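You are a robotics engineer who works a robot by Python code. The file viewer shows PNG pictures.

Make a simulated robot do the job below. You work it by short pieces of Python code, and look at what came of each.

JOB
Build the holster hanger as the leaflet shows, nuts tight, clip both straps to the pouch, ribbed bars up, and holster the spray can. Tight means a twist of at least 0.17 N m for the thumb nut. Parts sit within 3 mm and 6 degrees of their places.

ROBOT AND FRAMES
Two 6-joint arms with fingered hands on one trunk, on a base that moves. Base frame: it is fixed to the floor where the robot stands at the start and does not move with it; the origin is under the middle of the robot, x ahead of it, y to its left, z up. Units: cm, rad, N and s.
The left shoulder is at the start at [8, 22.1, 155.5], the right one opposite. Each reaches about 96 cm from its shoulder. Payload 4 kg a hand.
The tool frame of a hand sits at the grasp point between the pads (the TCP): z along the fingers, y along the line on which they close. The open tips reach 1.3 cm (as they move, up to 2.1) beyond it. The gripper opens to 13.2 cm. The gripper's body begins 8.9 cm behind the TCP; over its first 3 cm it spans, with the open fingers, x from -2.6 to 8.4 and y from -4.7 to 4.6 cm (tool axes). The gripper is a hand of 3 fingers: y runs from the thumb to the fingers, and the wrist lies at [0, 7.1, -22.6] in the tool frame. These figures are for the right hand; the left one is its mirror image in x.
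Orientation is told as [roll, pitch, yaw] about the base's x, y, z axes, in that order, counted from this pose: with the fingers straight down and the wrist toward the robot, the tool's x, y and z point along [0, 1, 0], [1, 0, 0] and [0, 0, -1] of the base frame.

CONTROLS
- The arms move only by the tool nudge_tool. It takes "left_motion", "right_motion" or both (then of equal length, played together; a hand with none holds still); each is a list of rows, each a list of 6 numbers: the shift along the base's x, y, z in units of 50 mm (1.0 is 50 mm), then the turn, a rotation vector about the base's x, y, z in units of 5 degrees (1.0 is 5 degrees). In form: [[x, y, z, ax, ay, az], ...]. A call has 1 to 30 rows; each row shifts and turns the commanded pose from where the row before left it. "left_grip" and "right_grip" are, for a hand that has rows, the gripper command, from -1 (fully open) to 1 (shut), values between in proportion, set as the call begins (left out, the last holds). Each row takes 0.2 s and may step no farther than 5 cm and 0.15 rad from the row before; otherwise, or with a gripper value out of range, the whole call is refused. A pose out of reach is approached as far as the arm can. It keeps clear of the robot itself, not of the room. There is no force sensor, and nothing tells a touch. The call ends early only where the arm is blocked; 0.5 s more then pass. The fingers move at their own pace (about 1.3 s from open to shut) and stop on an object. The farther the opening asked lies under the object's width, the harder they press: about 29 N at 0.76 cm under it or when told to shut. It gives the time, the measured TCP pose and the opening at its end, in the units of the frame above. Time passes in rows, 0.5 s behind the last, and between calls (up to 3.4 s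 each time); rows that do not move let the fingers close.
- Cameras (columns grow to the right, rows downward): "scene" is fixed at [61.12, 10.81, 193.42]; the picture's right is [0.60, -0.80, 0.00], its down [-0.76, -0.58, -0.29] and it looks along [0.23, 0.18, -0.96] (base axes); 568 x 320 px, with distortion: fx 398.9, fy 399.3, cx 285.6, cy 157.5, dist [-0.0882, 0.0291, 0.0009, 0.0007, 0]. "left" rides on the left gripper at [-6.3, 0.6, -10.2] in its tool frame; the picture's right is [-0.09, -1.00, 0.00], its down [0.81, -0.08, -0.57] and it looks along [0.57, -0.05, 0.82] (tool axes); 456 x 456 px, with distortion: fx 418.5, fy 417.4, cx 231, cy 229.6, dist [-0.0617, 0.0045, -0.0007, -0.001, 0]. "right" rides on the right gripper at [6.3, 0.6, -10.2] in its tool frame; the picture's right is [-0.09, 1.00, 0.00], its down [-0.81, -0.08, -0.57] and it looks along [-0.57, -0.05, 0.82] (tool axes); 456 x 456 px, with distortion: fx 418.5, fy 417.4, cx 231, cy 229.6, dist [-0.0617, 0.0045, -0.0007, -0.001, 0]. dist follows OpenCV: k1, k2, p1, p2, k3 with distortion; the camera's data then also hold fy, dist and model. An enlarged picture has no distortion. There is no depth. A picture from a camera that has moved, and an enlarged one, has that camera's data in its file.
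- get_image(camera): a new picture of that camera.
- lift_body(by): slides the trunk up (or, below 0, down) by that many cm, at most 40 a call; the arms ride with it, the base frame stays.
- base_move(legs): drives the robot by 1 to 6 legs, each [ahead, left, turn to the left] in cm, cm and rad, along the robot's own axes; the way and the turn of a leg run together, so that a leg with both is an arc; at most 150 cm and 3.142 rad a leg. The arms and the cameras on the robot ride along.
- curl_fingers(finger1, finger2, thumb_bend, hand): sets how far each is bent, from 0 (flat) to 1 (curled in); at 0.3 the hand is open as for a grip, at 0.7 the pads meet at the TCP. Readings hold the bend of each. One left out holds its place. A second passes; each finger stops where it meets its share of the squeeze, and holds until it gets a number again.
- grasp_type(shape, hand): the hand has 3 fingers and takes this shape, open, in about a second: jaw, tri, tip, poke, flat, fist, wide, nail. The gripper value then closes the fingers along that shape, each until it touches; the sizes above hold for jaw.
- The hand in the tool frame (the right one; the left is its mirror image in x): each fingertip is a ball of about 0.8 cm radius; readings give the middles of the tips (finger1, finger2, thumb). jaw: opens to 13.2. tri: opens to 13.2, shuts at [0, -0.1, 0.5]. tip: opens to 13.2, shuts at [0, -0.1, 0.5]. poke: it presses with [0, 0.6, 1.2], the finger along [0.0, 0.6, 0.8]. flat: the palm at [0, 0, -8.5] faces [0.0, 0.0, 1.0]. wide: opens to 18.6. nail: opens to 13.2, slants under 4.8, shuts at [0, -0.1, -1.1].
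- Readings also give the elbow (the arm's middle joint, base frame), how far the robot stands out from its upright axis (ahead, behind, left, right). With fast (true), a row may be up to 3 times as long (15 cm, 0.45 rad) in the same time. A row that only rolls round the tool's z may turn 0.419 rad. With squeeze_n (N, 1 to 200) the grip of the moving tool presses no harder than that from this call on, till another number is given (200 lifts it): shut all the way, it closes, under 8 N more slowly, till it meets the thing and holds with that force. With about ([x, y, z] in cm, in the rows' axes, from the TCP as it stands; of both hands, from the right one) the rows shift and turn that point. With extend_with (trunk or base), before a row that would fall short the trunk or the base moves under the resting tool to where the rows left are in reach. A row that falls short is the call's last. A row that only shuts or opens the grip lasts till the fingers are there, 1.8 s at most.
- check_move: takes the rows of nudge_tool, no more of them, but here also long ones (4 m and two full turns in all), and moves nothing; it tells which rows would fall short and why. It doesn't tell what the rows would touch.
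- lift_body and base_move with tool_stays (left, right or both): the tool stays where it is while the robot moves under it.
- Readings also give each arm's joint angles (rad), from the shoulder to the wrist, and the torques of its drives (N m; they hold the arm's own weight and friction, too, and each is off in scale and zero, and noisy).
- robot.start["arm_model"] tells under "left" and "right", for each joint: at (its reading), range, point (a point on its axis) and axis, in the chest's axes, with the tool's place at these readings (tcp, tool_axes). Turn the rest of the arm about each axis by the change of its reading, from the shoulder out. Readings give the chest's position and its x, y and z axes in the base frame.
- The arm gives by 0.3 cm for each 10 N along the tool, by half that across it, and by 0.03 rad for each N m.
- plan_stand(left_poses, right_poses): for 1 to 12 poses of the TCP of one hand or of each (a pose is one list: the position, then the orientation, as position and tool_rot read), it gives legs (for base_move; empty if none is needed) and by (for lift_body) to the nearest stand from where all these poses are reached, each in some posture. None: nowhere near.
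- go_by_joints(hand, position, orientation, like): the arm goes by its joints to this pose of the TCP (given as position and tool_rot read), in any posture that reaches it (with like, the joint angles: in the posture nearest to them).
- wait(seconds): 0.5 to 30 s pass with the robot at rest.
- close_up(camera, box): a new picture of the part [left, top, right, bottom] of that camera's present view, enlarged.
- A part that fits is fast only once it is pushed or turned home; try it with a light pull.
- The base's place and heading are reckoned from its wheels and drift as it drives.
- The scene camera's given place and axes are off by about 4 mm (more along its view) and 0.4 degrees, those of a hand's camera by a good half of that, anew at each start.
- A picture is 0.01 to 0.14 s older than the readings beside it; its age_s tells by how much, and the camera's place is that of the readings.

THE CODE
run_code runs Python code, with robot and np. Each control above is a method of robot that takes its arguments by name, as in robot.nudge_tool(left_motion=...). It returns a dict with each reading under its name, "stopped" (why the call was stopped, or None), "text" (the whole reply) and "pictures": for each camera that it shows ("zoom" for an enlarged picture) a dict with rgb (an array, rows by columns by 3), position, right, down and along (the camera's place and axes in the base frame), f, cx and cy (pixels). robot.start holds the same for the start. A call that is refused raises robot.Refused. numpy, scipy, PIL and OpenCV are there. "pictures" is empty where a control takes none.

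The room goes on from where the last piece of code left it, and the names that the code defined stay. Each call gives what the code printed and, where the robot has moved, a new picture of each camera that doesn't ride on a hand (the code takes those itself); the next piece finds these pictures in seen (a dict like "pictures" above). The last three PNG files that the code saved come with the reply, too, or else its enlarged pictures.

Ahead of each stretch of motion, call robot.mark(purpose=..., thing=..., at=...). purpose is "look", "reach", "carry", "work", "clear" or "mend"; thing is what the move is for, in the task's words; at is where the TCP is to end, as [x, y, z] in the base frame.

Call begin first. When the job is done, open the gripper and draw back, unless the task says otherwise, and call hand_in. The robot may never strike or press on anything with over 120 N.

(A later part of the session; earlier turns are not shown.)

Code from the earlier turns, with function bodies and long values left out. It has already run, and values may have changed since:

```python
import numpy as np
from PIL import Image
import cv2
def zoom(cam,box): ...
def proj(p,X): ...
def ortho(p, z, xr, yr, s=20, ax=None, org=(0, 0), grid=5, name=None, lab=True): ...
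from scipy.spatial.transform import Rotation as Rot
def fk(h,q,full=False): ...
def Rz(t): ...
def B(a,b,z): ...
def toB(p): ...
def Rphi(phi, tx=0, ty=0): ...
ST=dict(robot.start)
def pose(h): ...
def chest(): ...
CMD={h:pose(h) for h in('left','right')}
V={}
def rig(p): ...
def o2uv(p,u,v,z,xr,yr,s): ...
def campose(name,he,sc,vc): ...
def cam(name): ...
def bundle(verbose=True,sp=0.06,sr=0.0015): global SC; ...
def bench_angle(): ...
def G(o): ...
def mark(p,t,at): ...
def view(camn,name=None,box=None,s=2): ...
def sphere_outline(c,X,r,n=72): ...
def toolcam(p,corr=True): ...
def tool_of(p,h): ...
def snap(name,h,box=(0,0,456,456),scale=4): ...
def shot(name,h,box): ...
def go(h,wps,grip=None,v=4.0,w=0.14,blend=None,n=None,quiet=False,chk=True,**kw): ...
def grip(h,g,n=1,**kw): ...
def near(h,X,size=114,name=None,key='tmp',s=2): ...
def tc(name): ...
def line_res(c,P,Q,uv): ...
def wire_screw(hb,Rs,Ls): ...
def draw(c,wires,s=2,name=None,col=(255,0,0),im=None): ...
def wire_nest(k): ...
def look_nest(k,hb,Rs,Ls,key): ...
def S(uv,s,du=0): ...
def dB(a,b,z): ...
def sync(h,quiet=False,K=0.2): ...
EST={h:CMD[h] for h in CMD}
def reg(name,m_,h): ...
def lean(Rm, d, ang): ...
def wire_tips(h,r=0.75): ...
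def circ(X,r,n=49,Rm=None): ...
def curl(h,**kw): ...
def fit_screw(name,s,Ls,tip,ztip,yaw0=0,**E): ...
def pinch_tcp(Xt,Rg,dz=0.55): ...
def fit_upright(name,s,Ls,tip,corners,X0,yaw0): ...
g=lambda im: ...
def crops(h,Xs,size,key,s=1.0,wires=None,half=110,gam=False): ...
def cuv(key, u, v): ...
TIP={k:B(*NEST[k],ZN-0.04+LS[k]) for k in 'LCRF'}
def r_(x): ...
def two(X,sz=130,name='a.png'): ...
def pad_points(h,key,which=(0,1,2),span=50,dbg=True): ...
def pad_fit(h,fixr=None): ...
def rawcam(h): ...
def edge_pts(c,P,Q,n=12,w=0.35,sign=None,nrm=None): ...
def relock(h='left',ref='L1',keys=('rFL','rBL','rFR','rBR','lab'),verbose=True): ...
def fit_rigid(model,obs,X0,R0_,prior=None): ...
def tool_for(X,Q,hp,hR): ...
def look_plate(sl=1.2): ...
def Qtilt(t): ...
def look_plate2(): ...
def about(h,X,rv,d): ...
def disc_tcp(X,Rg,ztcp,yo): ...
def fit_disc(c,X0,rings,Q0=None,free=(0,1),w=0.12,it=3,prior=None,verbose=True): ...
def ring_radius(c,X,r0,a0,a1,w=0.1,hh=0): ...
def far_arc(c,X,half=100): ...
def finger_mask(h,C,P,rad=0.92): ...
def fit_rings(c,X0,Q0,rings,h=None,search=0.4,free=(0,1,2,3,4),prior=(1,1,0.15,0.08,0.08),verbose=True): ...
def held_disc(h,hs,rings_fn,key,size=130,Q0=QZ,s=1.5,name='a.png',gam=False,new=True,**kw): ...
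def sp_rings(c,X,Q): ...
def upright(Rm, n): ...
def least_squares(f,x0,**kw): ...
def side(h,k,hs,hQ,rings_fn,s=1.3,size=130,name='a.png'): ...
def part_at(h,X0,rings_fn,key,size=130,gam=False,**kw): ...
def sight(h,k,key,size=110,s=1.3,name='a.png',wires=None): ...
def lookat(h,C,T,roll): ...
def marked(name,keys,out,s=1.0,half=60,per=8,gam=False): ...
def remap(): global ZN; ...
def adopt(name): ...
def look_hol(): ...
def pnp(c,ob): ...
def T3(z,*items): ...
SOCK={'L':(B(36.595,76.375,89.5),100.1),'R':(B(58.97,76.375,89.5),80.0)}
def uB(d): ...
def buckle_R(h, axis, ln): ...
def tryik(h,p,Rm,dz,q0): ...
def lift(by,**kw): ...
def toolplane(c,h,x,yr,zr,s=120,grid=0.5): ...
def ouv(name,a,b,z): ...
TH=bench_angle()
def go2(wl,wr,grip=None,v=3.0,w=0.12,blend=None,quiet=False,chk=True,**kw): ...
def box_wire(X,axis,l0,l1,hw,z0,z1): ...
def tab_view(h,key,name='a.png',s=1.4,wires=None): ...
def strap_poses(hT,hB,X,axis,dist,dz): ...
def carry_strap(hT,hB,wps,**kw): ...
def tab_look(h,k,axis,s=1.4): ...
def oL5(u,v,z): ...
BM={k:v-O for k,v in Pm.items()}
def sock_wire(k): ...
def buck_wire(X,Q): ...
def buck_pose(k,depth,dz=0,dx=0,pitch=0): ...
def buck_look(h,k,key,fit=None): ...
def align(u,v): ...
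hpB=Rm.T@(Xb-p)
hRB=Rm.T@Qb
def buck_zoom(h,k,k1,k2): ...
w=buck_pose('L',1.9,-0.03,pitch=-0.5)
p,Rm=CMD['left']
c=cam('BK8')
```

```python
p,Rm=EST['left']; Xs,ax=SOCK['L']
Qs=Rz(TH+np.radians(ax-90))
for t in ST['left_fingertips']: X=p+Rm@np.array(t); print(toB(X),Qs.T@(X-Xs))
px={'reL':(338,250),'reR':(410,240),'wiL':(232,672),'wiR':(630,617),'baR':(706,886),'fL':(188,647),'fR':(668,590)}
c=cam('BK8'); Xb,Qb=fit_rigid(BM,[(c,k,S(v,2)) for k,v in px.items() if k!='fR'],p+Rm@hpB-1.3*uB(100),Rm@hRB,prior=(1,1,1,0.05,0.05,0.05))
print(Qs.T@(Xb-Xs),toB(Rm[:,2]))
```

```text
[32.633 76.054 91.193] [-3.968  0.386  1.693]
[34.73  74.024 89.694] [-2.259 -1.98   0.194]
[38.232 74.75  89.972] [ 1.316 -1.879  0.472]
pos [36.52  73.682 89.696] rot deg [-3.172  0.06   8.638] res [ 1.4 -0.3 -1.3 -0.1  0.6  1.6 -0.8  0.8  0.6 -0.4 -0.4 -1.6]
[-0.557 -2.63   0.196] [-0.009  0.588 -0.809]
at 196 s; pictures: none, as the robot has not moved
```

```python
p,Rm=CMD['left']; u=uB(100.1); w_=uB(10.1)
w1=p-0.8*u+0.1*w_; w2=w1+0.3*w_+[0,0,-1.35]; w3=p-0.1*u+0.47*w_+[0,0,-1.52]
mark('mend','strap',w3)
go('left',[(w1,Rm),(w2,Rm),(w3,Rm)],v=0.5,blend=0.8)
print(ST['left_fingertips'])
view('left','a.png',s=2)
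sync('right',True,K=0); near('right',TIP['L']+dB(0,1,-1),110,key='tmp'); Image.fromarray(g(V['tmp']['rgb'])).save('c.png')
```

```text
sim left rows 7 worst 0.00 margin 0.70 jump 0.02 q [-0.319  0.07   0.     1.596  0.465 -0.934  1.617]
left at [36.963 74.438 89.303] phi 176.1 miss [-0.064 -0.042  0.133] (cam-tcp [ 0.111 -0.114 -0.001] ) rot [-0.001  0.002  0.   ] open 4.08 chest 145.35
[[-1.16, 3.98, 0.65], [1.23, 1.93, 0.77], [-0.03, -1.54, 0.53]]
at 198 s; pictures: scene, a.png, c.png
```

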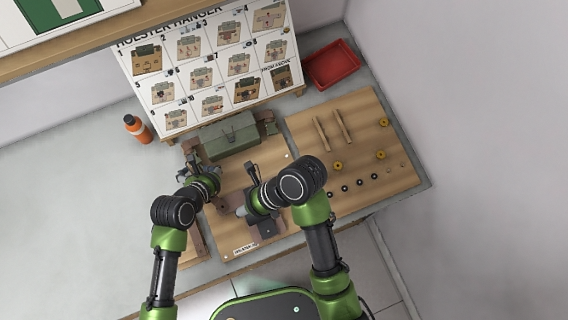

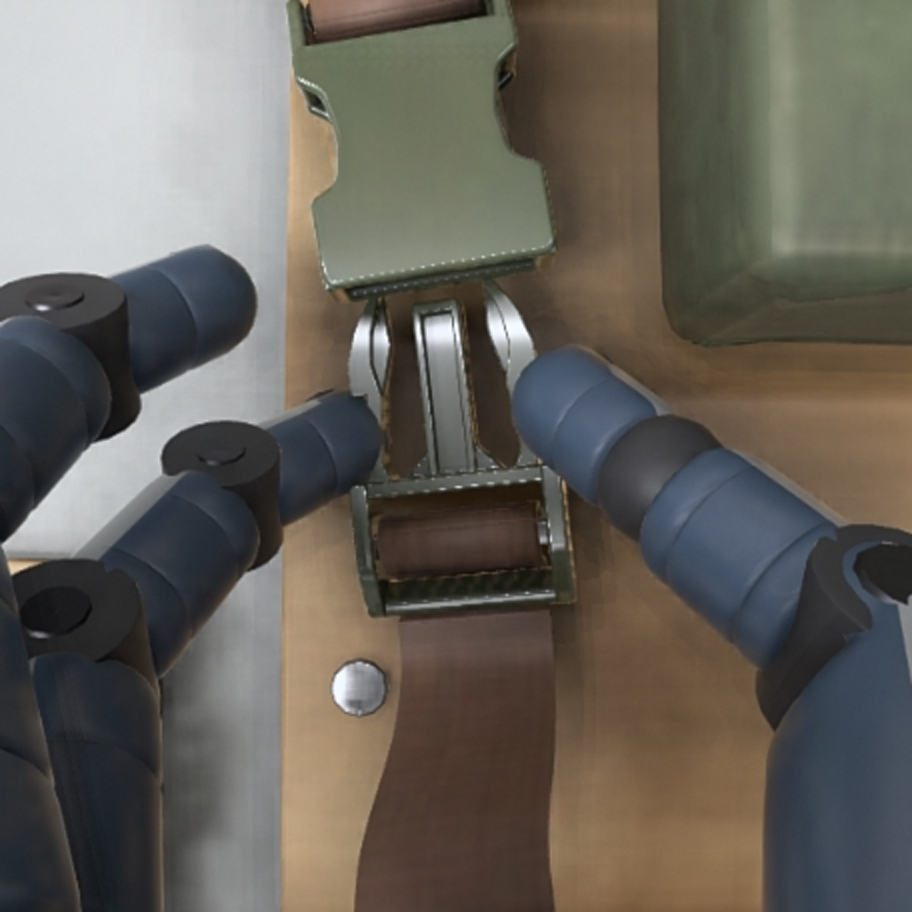

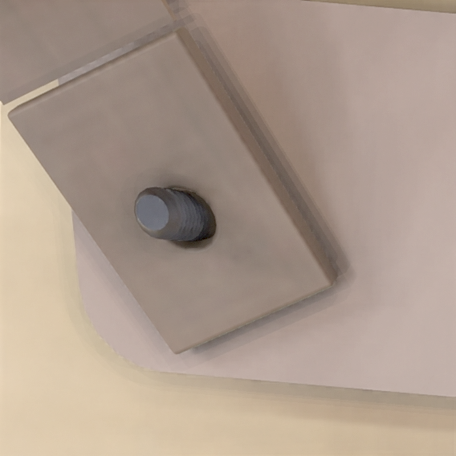

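```python
mark('clear','strap',CMD['left'][0])
curl('left',finger2=0.585,thumb_bend=0.59)
view('left','a.png',s=2)
sync('right',True,K=0); near('right',TIP['L']+dB(0,1,-1),110,key='tmp'); Image.fromarray(g(V['tmp']['rgb'])).save('c.png')
z_=zoom('scene',[170,130,270,220]); Image.fromarray(cv2.resize(z_['rgb'],None,fx=2,fy=2,interpolation=cv2.INTER_CUBIC)).save('b.png')
```

```text
open 5.29 bend [0.51, 0.56, 0.59] tips [[-1.24, 3.98, 0.61], [1.18, 2.98, 0.81], [-0.05, -2.69, 0.39]]
at 200 s; pictures: scene, a.png, c.png, b.png
```

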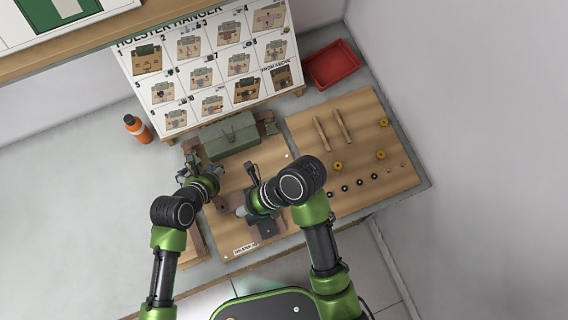

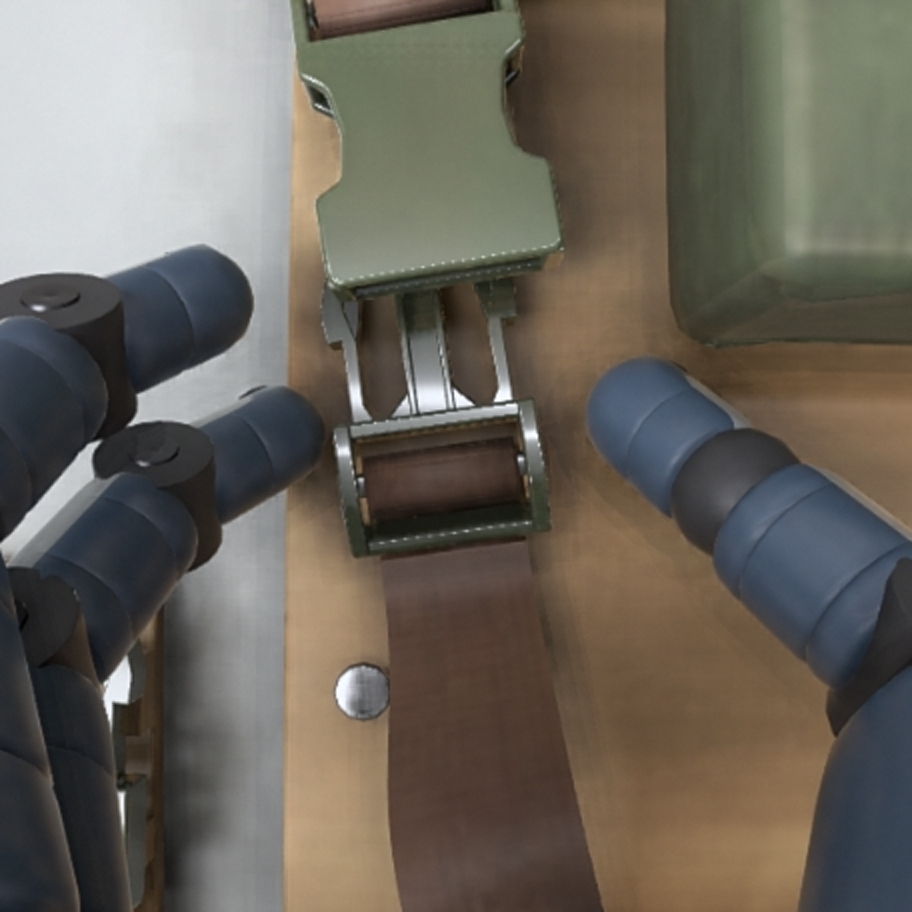

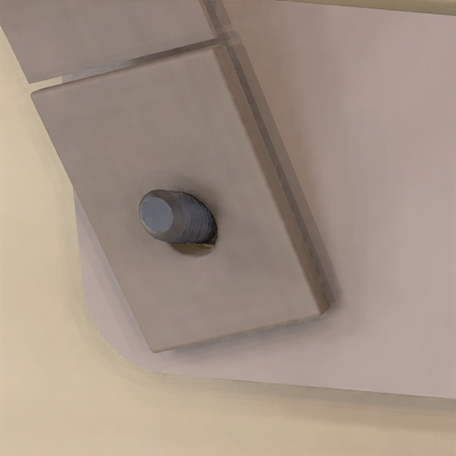

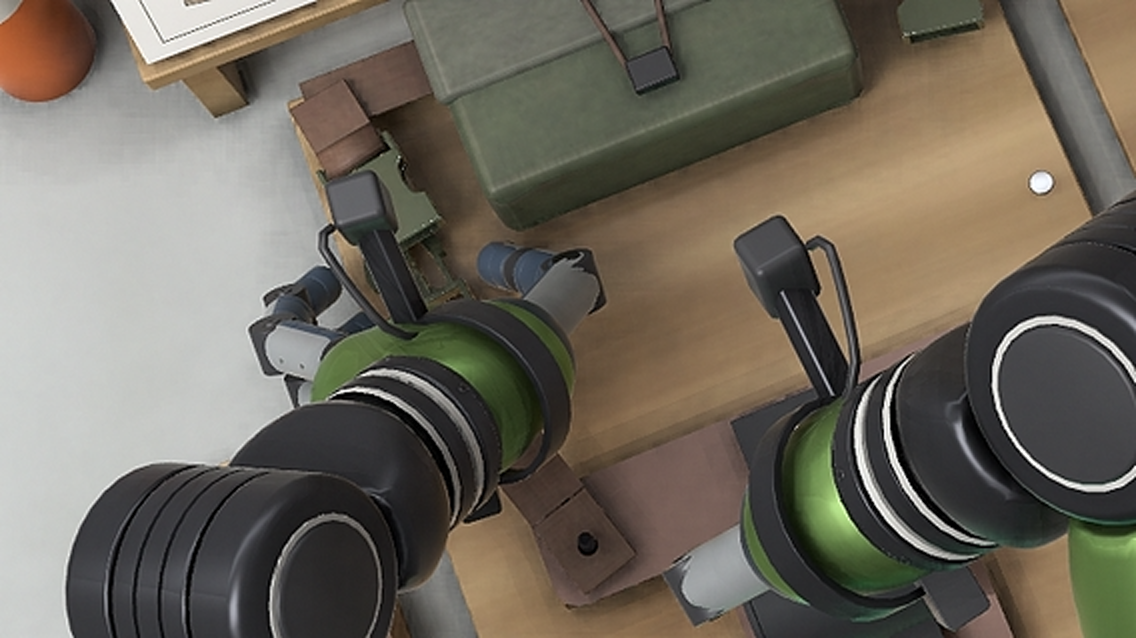

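```python
p,Rm=EST['left']
near('left',SOCK['L'][0]-2.3*uB(100)+[0,0,-1.7],170,key='BK9'); c=cam('BK9'); Image.fromarray(cv2.resize(g(c['rgb']),None,fx=2,fy=2,interpolation=cv2.INTER_CUBIC)).save('a.png')
for t in ST['left_fingertips']: X=p+Rm@np.array(t); print(toB(X),Qs.T@(X-Xs))
c['rgb']=g(c['rgb']); ortho(c,87.95,(33.5,40.5),(70.5,77.5),s=110,ax=TH,grid=1,name='b.png');
```

```text
[33.105 76.064 89.781] [-3.501  0.313  0.281]
[33.879 74.162 88.144] [-3.073 -1.695 -1.356]
[39.642 74.526 88.849] [ 2.665 -2.347 -0.651]
at 200 s; pictures: a.png, b.png
```

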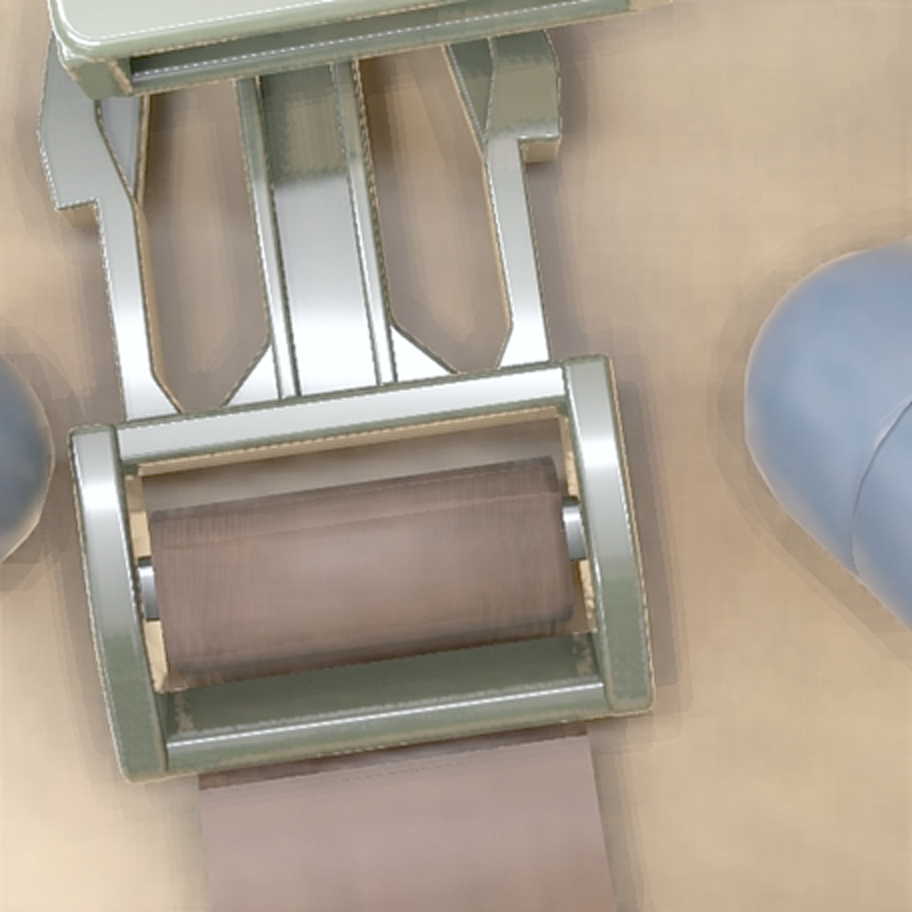

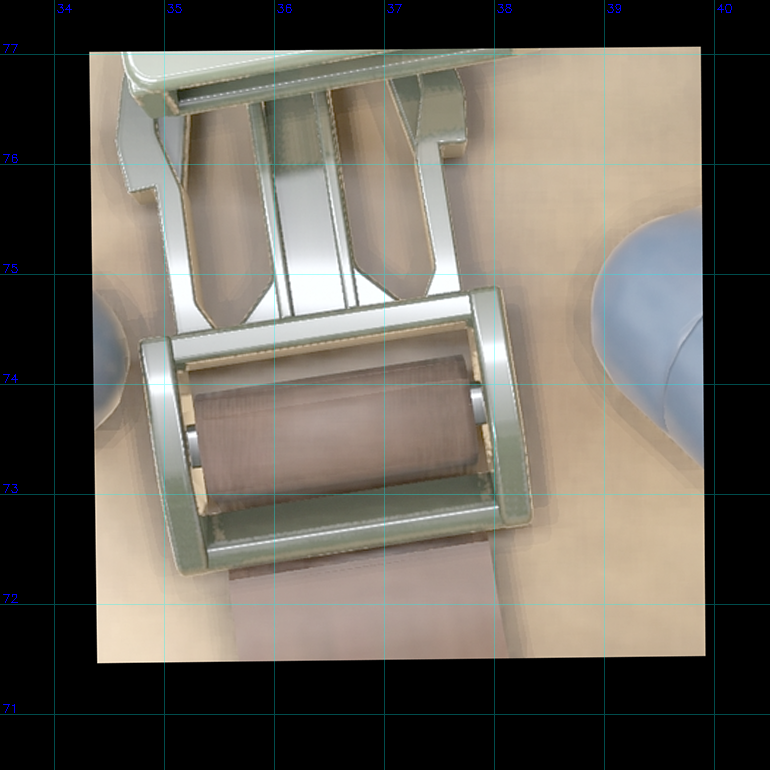

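```python
def pinch_pose(h,X,axis,ln,f=(1.2,2.2,0.8),t=(0,-2.3,0.4),pitch=0):
    """thumb+finger2 pinch, pinch line level and square to axis; hand leans back by ln; X = middle between the balls"""
    f=np.array(f,float); t=np.array(t,float)
    if h=='right': f=f*[-1,1,1]
    e1=(f-t)/np.linalg.norm(f-t); z=np.array([0,0,1.]); e3=z-e1*(z@e1); e3/=np.linalg.norm(e3); Tt=np.c_[e1,np.cross(e3,e1),e3]
    E1=uB(axis+90 if h=='left' else axis-90); E3=-np.array([0,0,1.])*np.cos(np.radians(ln))+uB(axis)*np.sin(np.radians(ln))
    Rt=np.c_[E1,np.cross(E3,E1),E3]@Tt.T
    return X-Rt@((f+t)/2),Rt
def sk(k,lat,al,z): X,ax=SOCK[k]; Y=X+uB(ax-90)*lat+uB(ax)*al; Y[2]=z; return Y
w=pinch_pose('left',sk('L',-0.42,-2.85,88.2),99,45); print(toB(w[0]),toB(w[1][:,2]),np.degrees(np.linalg.norm(Rot.from_matrix(w[1]@CMD['left'][1].T).as_rotvec())))
for t in ST['left_fingertips']: X=w[0]+w[1]@np.array(t); print(toB(X),Qs.T@(X-Xs))
mark('reach','strap',w[0])
go('left',[w],v=0.6,w=0.07)
view('left','a.png',s=2)
```

```text
[36.848 73.517 89.035] [-0.195  0.682 -0.705] 13.527389889491321
[33.047 74.726 90.391] [-3.793 -0.993  0.891]
[33.629 73.123 88.394] [-3.501 -2.673 -1.106]
[39.389 73.896 88.147] [ 2.305 -2.923 -1.353]
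sim left rows 5 worst 0.00 margin 0.76 jump 0.11 q [-0.456  0.048  0.     1.588  0.082 -0.838  1.841]
left at [36.864 73.544 89.087] phi -178.1 miss [0.081 0.134 0.26 ] (cam-tcp [ 0.19   0.162 -0.109] ) rot [ 0.006 -0.004  0.001] open 5.34 chest 145.36
at 201 s; pictures: scene, a.png
```

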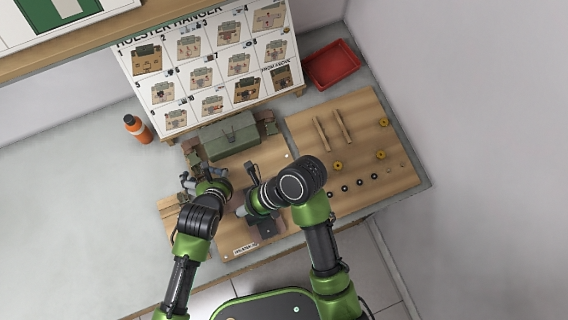

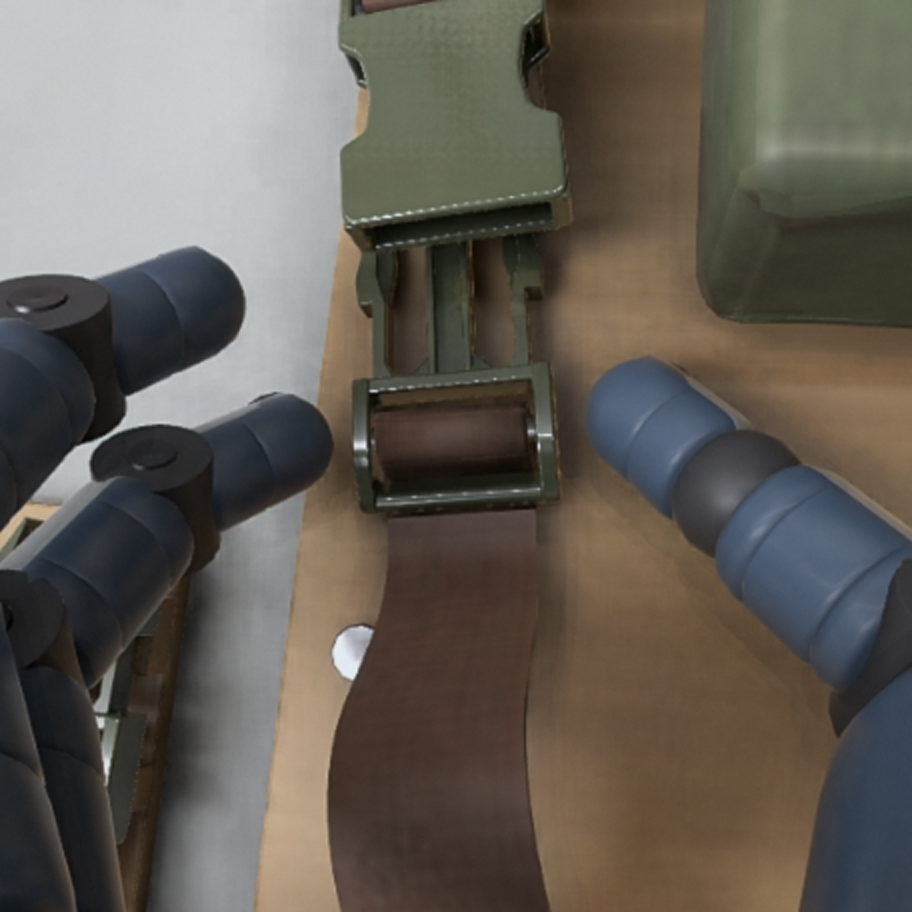

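```python
print(ST['left_joint torques'],ST['left_joint angles'],ST['left_fingertips'])
p,Rm=EST['left']
near('left',sk('L',0,-1.6,88.4),200,key='BK9'); c=cam('BK9'); c['rgb']=g(c['rgb'])
draw(c,box_wire(B(36.42,74.65,87.15),98.3,-2.15,0,1.65,0,0.85),s=2,im=draw(c,box_wire(SOCK['L'][0],100.1,0,3.3,1.645,-0.5,0.45),s=2,col=(0,255,0)),name='a.png')
z_=zoom('scene',[160,140,260,230]); Image.fromarray(cv2.resize(z_['rgb'],None,fx=2,fy=2,interpolation=cv2.INTER_CUBIC)).save('b.png')
cp,cR=chest(); x,Rx=fk('left',np.array(ST['left_joint angles'])); print(toB(cp+cR@x))
```

```text
[-0.71, 8.38, -3.15, 6.98, 0.45, -0.17, 0.13] [-0.466, 0.037, 0.0, 1.607, 0.066, -0.834, 1.859] [[-1.17, 4.11, 0.52], [1.2, 2.73, 0.52], [-0.05, -2.69, 0.39]]
[36.97  73.098 89.437]
at 201 s; pictures: a.png, b.png
```

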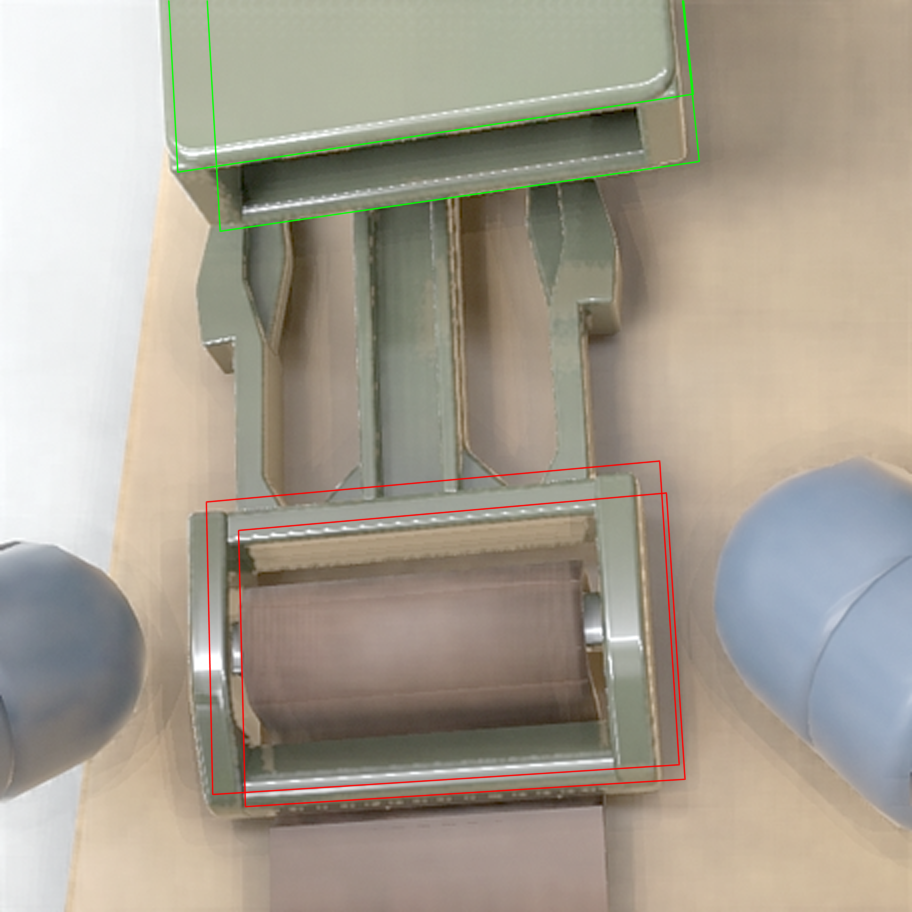

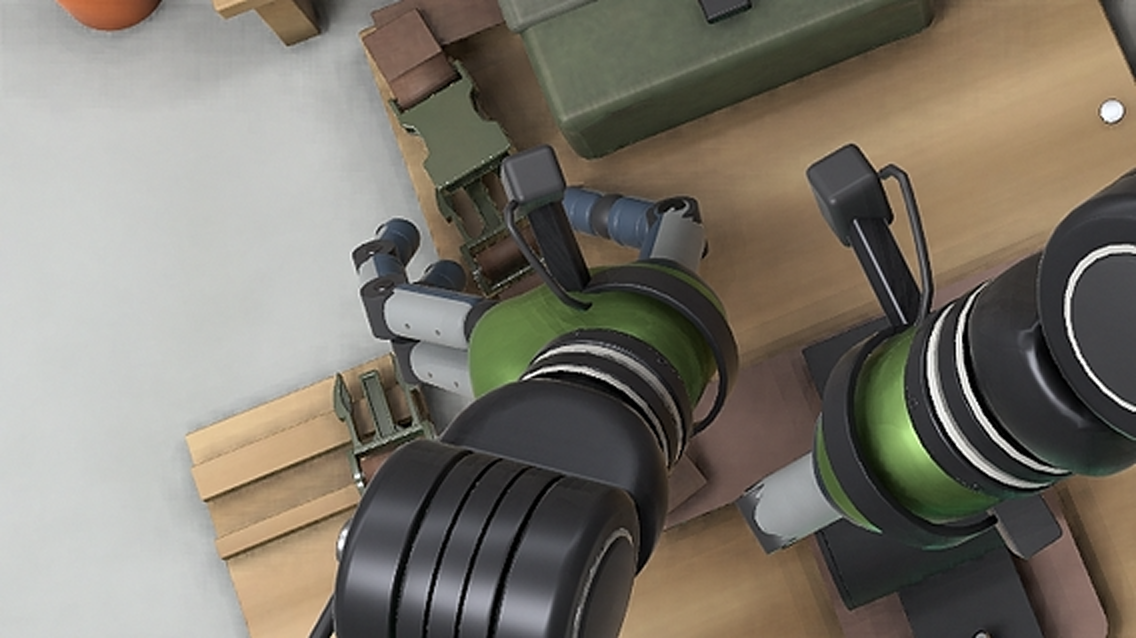

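```python
F2=(1.2,2.2,0.55); TB=(0,-2.3,0.4)
w=pinch_pose('left',sk('L',-0.5,-2.85,88.3),98.5,45,f=F2,t=TB)
mark('reach','strap',w[0])
go('left',[w],v=0.6,w=0.07,squeeze_n=8)
print(ST['left_joint torques'])
curl('left',finger2=0.63,thumb_bend=0.63)
near('left',sk('L',0,-1.6,88.4),200,key='BK9'); c=cam('BK9'); c['rgb']=g(c['rgb'])
draw(c,box_wire(B(36.42,74.65,87.15),98.3,-2.15,0,1.65,0,0.85),s=2,im=draw(c,box_wire(SOCK['L'][0],100.1,0,3.3,1.645,-0.5,0.45),s=2,col=(0,255,0)),name='a.png');
```

```text
left at [36.712 73.591 89.093] phi 179.1 miss [-0.049  0.065  0.203] (cam-tcp [-0.038 -0.244  0.05 ] ) rot [ 0.002 -0.003  0.001] open 5.49 chest 145.35
[-0.02, 8.36, -2.72, 6.6, 0.66, -0.32, 0.23]
open 5.02 bend [0.5, 0.63, 0.62] tips [[-1.17, 4.11, 0.52], [1.28, 2.01, 0.5], [-0.01, -2.42, 0.47]]
at 204 s; pictures: scene, a.png
```

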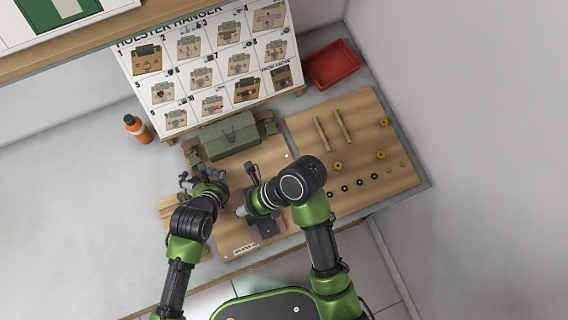

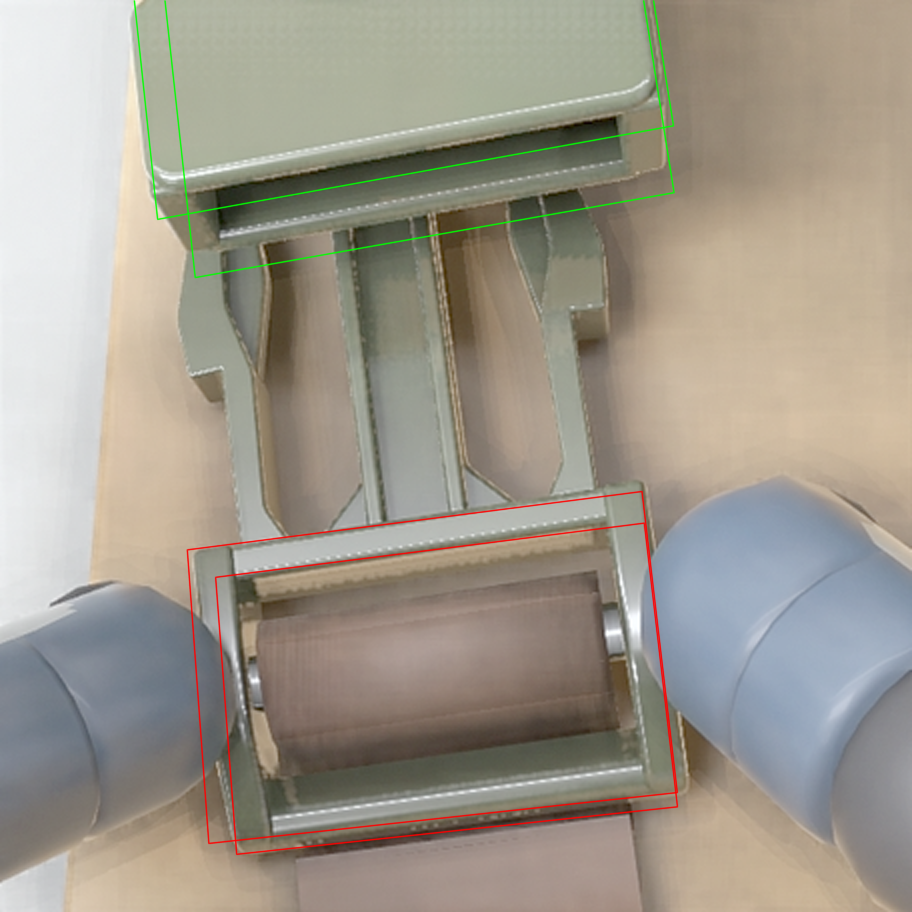

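```python
p,Rm=CMD['left']; t=p+1.65*uB(100)+0.42*uB(10)+[0,0,0.08]; Rn=Rz(np.radians(1.0))@Rm
mark('mend','strap',t)
go('left',[(t,Rn)],v=0.5)
print(ST['left_fingertips'],ST['left_joint torques'])
view('left','a.png',s=2)
sync('right',True,K=0); near('right',TIP['L']+dB(0,1,-1),110,key='tmp'); c=cam('tmp'); c['rgb']=g(c['rgb']); draw(c,box_wire(B(38.99,62.82,88.82),100.1,-1.4,1.8,1.22,0,0),s=1.5,name='b.png');
```

```text
sim left rows 5 worst 0.00 margin 0.76 jump 0.03 q [-0.407  0.071  0.     1.558  0.188 -0.815  1.733]
left at [36.842 75.267 89.159] phi 179.8 miss [ 0.015 -0.11  -0.067] (cam-tcp [0.011 0.004 0.171] ) rot [-0.001  0.002 -0.005] open 4.67 chest 145.35
[[-1.17, 4.11, 0.52], [1.22, 1.89, 0.53], [0.12, -2.04, 0.49]] [0.81, 11.01, -2.99, 7.84, 0.34, 0.53, -0.03]
at 206 s; pictures: scene, a.png, b.png
```

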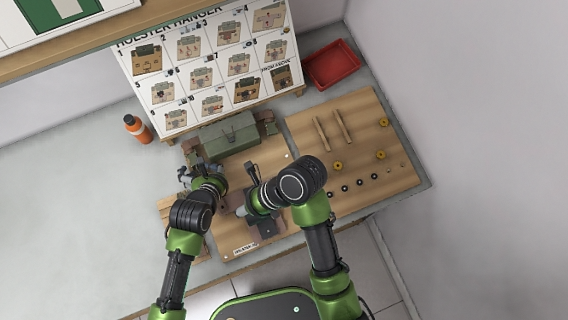

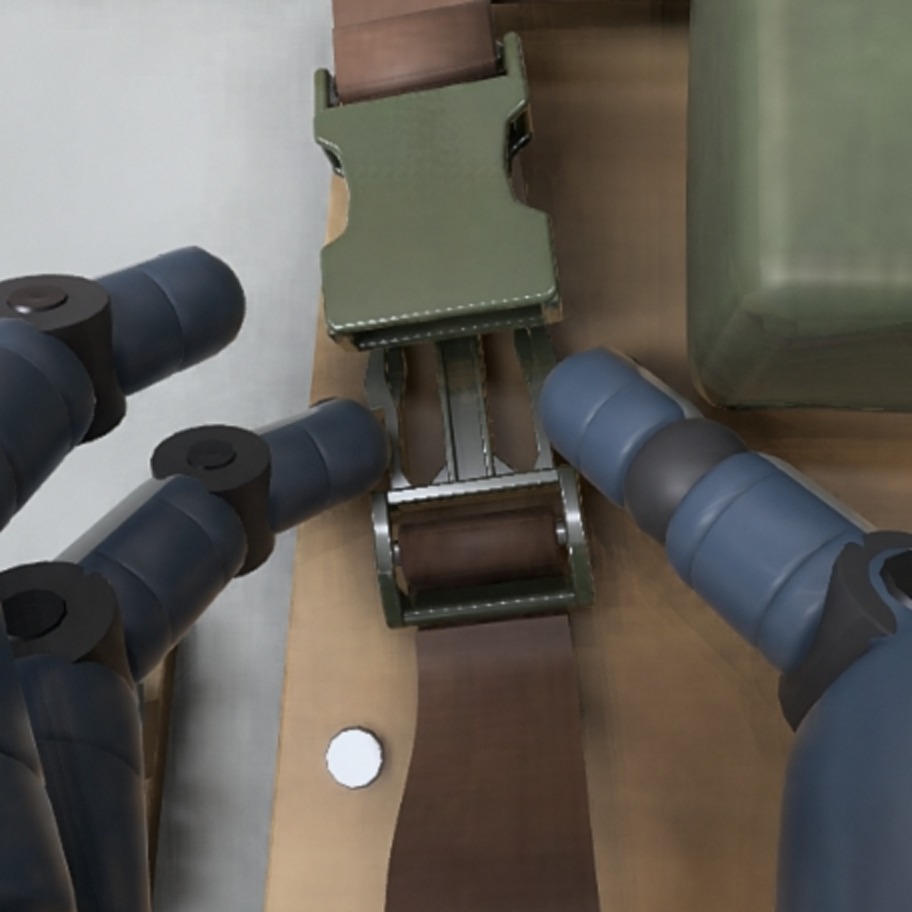

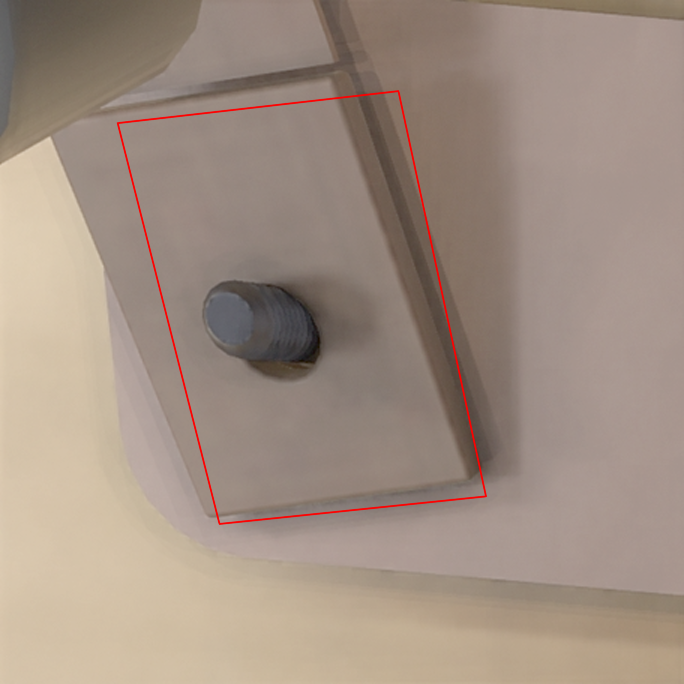

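```python
ims=[]
for k in V:
    try: c=cam(k)
    except Exception as e: continue
    for sname in 'LR':
        X=SOCK[sname][0]+uB(SOCK[sname][1])*1.5+[0,0,-1]; d=X-c['position']
        if d@c['along']<=0: continue
        uv=proj(c,X); H,W=c['rgb'].shape[:2]
        if 20<uv[0]<W-20 and 20<uv[1]<H-20:
            db=toB(d); print(k,sname,'elev %.0f'%np.degrees(np.arctan2(-db[2],np.hypot(db[0],db[1]))),'az %.0f'%np.degrees(np.arctan2(db[1],db[0])),'px/cm %.0f'%(c['f']/np.linalg.norm(d)))
near('left',sk('L',0,0,88.4),200,key='BK10'); Image.fromarray(cv2.resize(g(V['BK10']['rgb']),None,fx=2,fy=2,interpolation=cv2.INTER_CUBIC)).save('a.png')
```

```text
L1 L elev 31 az 48 px/cm 36
L1 R elev 23 az 30 px/cm 27
R1 R elev 33 az 117 px/cm 38
S2 L elev 69 az 106 px/cm 21
S2 R elev 69 az 73 px/cm 21
REF L elev 69 az 106 px/cm 21
REF R elev 69 az 73 px/cm 21
R3 L elev 20 az 140 px/cm 23
L0 L elev 41 az 118 px/cm 35
L0 R elev 43 az 78 px/cm 37
BK2 L elev 75 az -88 px/cm 48
BK3 L elev 83 az -114 px/cm 58
BK5 L elev 74 az 83 px/cm 44
BK6 L elev 74 az 92 px/cm 62
BK7 L elev 74 az 92 px/cm 110
BK8 L elev 74 az 92 px/cm 63
BK9 L elev 61 az 107 px/cm 66
at 206 s; pictures: a.png
```

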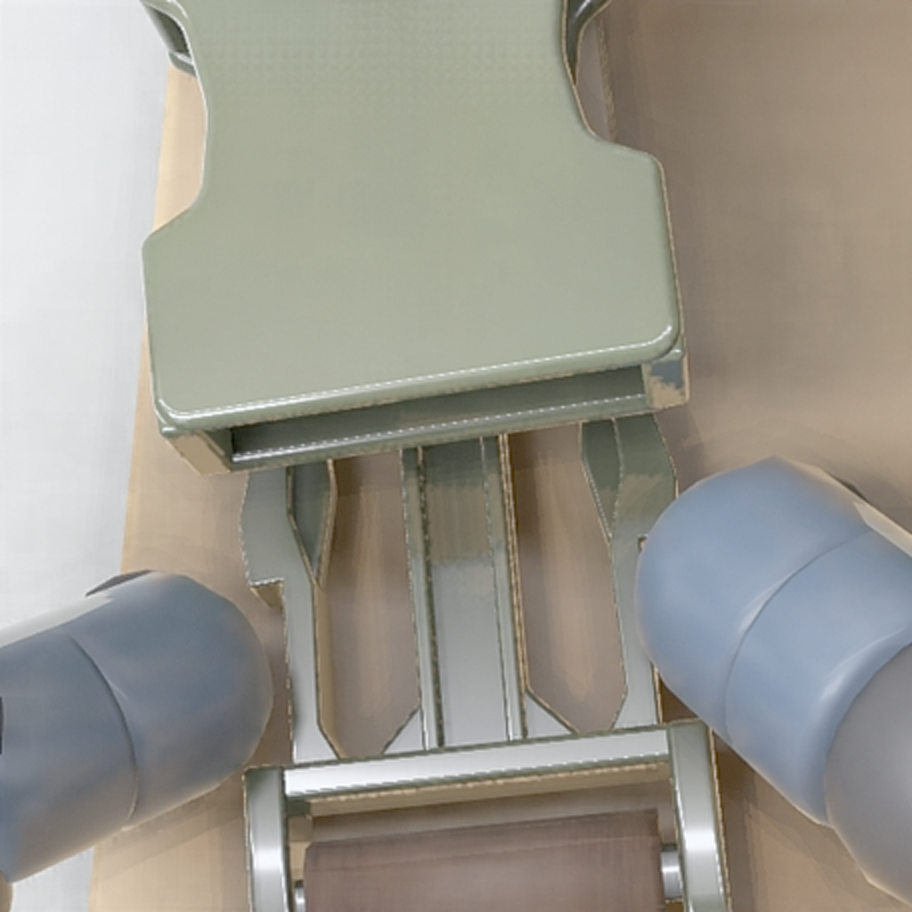

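```python
ims=[]
for k,sname in [('L1','L'),('L1','R'),('R1','R'),('R3','L'),('L0','L'),('L0','R')]:
    c=cam(k); X=SOCK[sname][0]+uB(SOCK[sname][1])*1.5+[0,0,-1]; uv=proj(c,X); pc=c['f']/np.linalg.norm(X-c['position']); s=60/pc
    im=cv2.resize(g(c['rgb']),None,fx=s,fy=s,interpolation=cv2.INTER_CUBIC); u,v=(uv*s).astype(int); im=cv2.copyMakeBorder(im,270,270,270,270,cv2.BORDER_CONSTANT)[v:v+540,u:u+540]; ims.append(im)
Image.fromarray(np.vstack([np.hstack(ims[:3]),np.hstack(ims[3:])])).save('a.png')
```

```text
at 206 s; pictures: a.png
```

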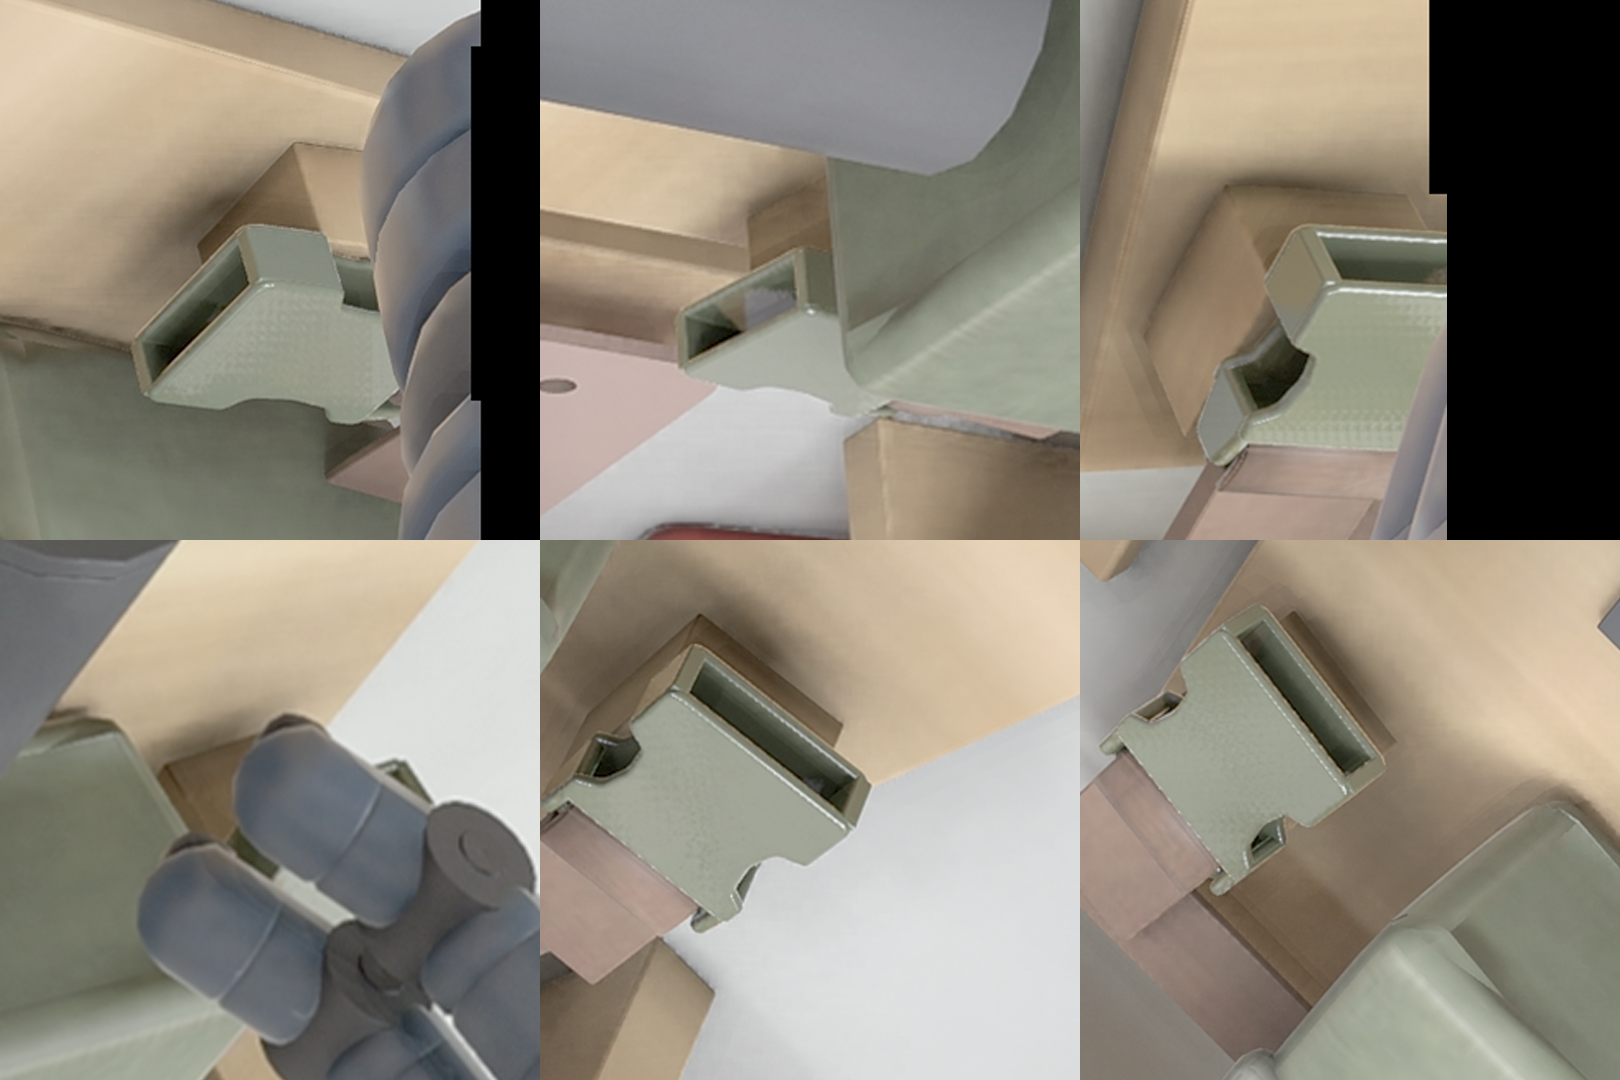

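```python
ims=[]
for bx in ([180,60,226,96],[216,46,262,82],[252,32,298,68],[150,98,196,134]):
    z_=zoom('scene',bx); im=z_['rgb']; print(im.shape); ims.append(cv2.resize(im,(828,648),interpolation=cv2.INTER_CUBIC))
Image.fromarray(np.vstack([np.hstack(ims[:2]),np.hstack(ims[2:])])).save('a.png')
import os; print([f for f in os.listdir('.') if f.endswith('.png')])
```

```text
(319, 568, 3)
(319, 568, 3)
(319, 568, 3)
(319, 568, 3)
['o3.png', 'mL.png', 'tray.png', 'L.png', 'leaf.png', 'a.png', 'R.png', 'c.png', 'L1.png', 'jig.png', 'leaf_r.png', 'ms.png', 'LR.png', 'o2.png', 'o.png', 'R1.png', 'b.png']
at 206 s; pictures: a.png
```

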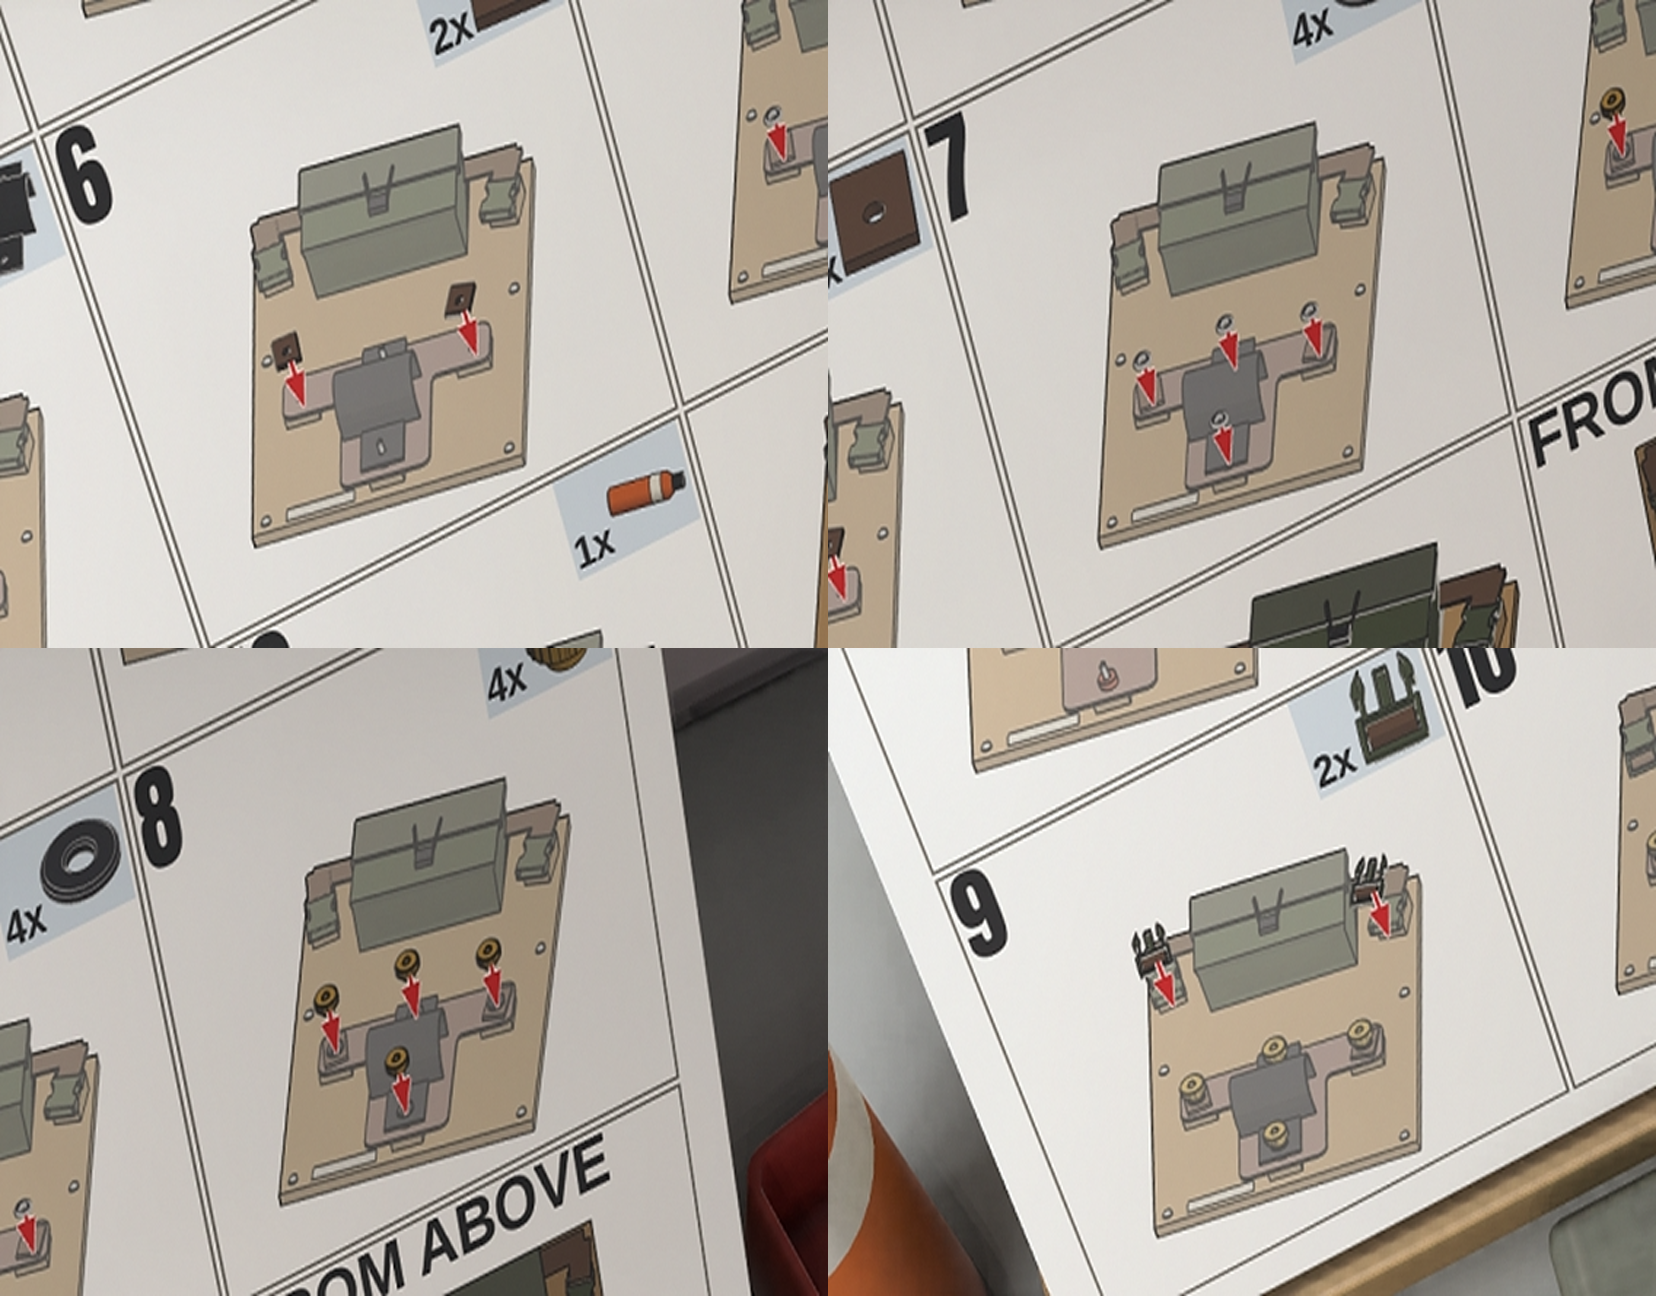

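```python
ql=np.array(ST['left_joint angles']); qr=np.array(ST['right_joint angles'])
for nm,h,p,Rm in [('tab2','left',B(29.3,54.33,87.0),Rphi(180)),('tab2hi','left',B(29.3,54.33,95),Rphi(180)),('bk2','right',B(29.57,67.9,88.1),Rphi(8)),('bk2hi','right',B(29.57,67.9,96),Rphi(8)),('mid','left',B(44,56,96),Rphi(175)),('midr','right',B(45,69,97),Rphi(3)),('R','left',B(56.6,62.8,88.4),Rphi(170)),('Rb','right',B(58.6,74.3,88.6),Rphi(-2))]:
    print(nm,[tryik(h,p,Rm,dz,np.array([-0.23,0.35,0,1.375,0.6,-1.42,1.97]) if h=='left' else qr) for dz in (0,)])
ims=[]
for k in ['REF','L1','L5','R5','L0','N1','R6']:
    c=cam(k); c['rgb']=g(c['rgb']); im=ortho(c,86.98,(25.5,34.5),(63,73),s=50,ax=TH,grid=1)
    if im.mean()>30: ims.append(im); print(k,toB(c['position']))
Image.fromarray(np.hstack(ims)).save('a.png')
```

```text
tab2 [(array([-0.2 , -0.19,  0.  ,  1.92,  0.64, -1.45,  1.97]), np.float64(0.0))]
tab2hi [(array([-0.2 , -0.16,  0.  ,  2.12,  0.64, -1.65,  2.11]), np.float64(0.0))]
bk2 [(array([-0.51,  0.45,  0.  ,  1.15,  0.69, -1.47,  1.74]), np.float64(0.0))]
bk2hi [(array([-0.51,  0.46,  0.  ,  1.37,  0.69, -1.65,  1.88]), np.float64(0.0))]
mid [(array([-0.52,  0.1 ,  0.  ,  1.87,  0.55, -1.53,  2.3 ]), np.float64(0.01))]
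midr [(array([-0.22,  0.4 ,  0.  ,  1.49,  0.73, -1.82,  1.77]), np.float64(0.0))]
R [(array([-0.61,  0.47,  0.  ,  1.13,  0.59, -1.21,  2.09]), np.float64(0.0))]
Rb [(array([ 0.02,  0.57,  0.  ,  0.97,  0.69, -1.66,  1.42]), np.float64(0.0))]
REF [ 47.254  39.763 193.511]
L1 [ 11.216  49.785 111.556]
L5 [ 25.148  76.351 101.53 ]
L0 [ 52.584  46.72  118.551]
at 206 s; pictures: a.png
```

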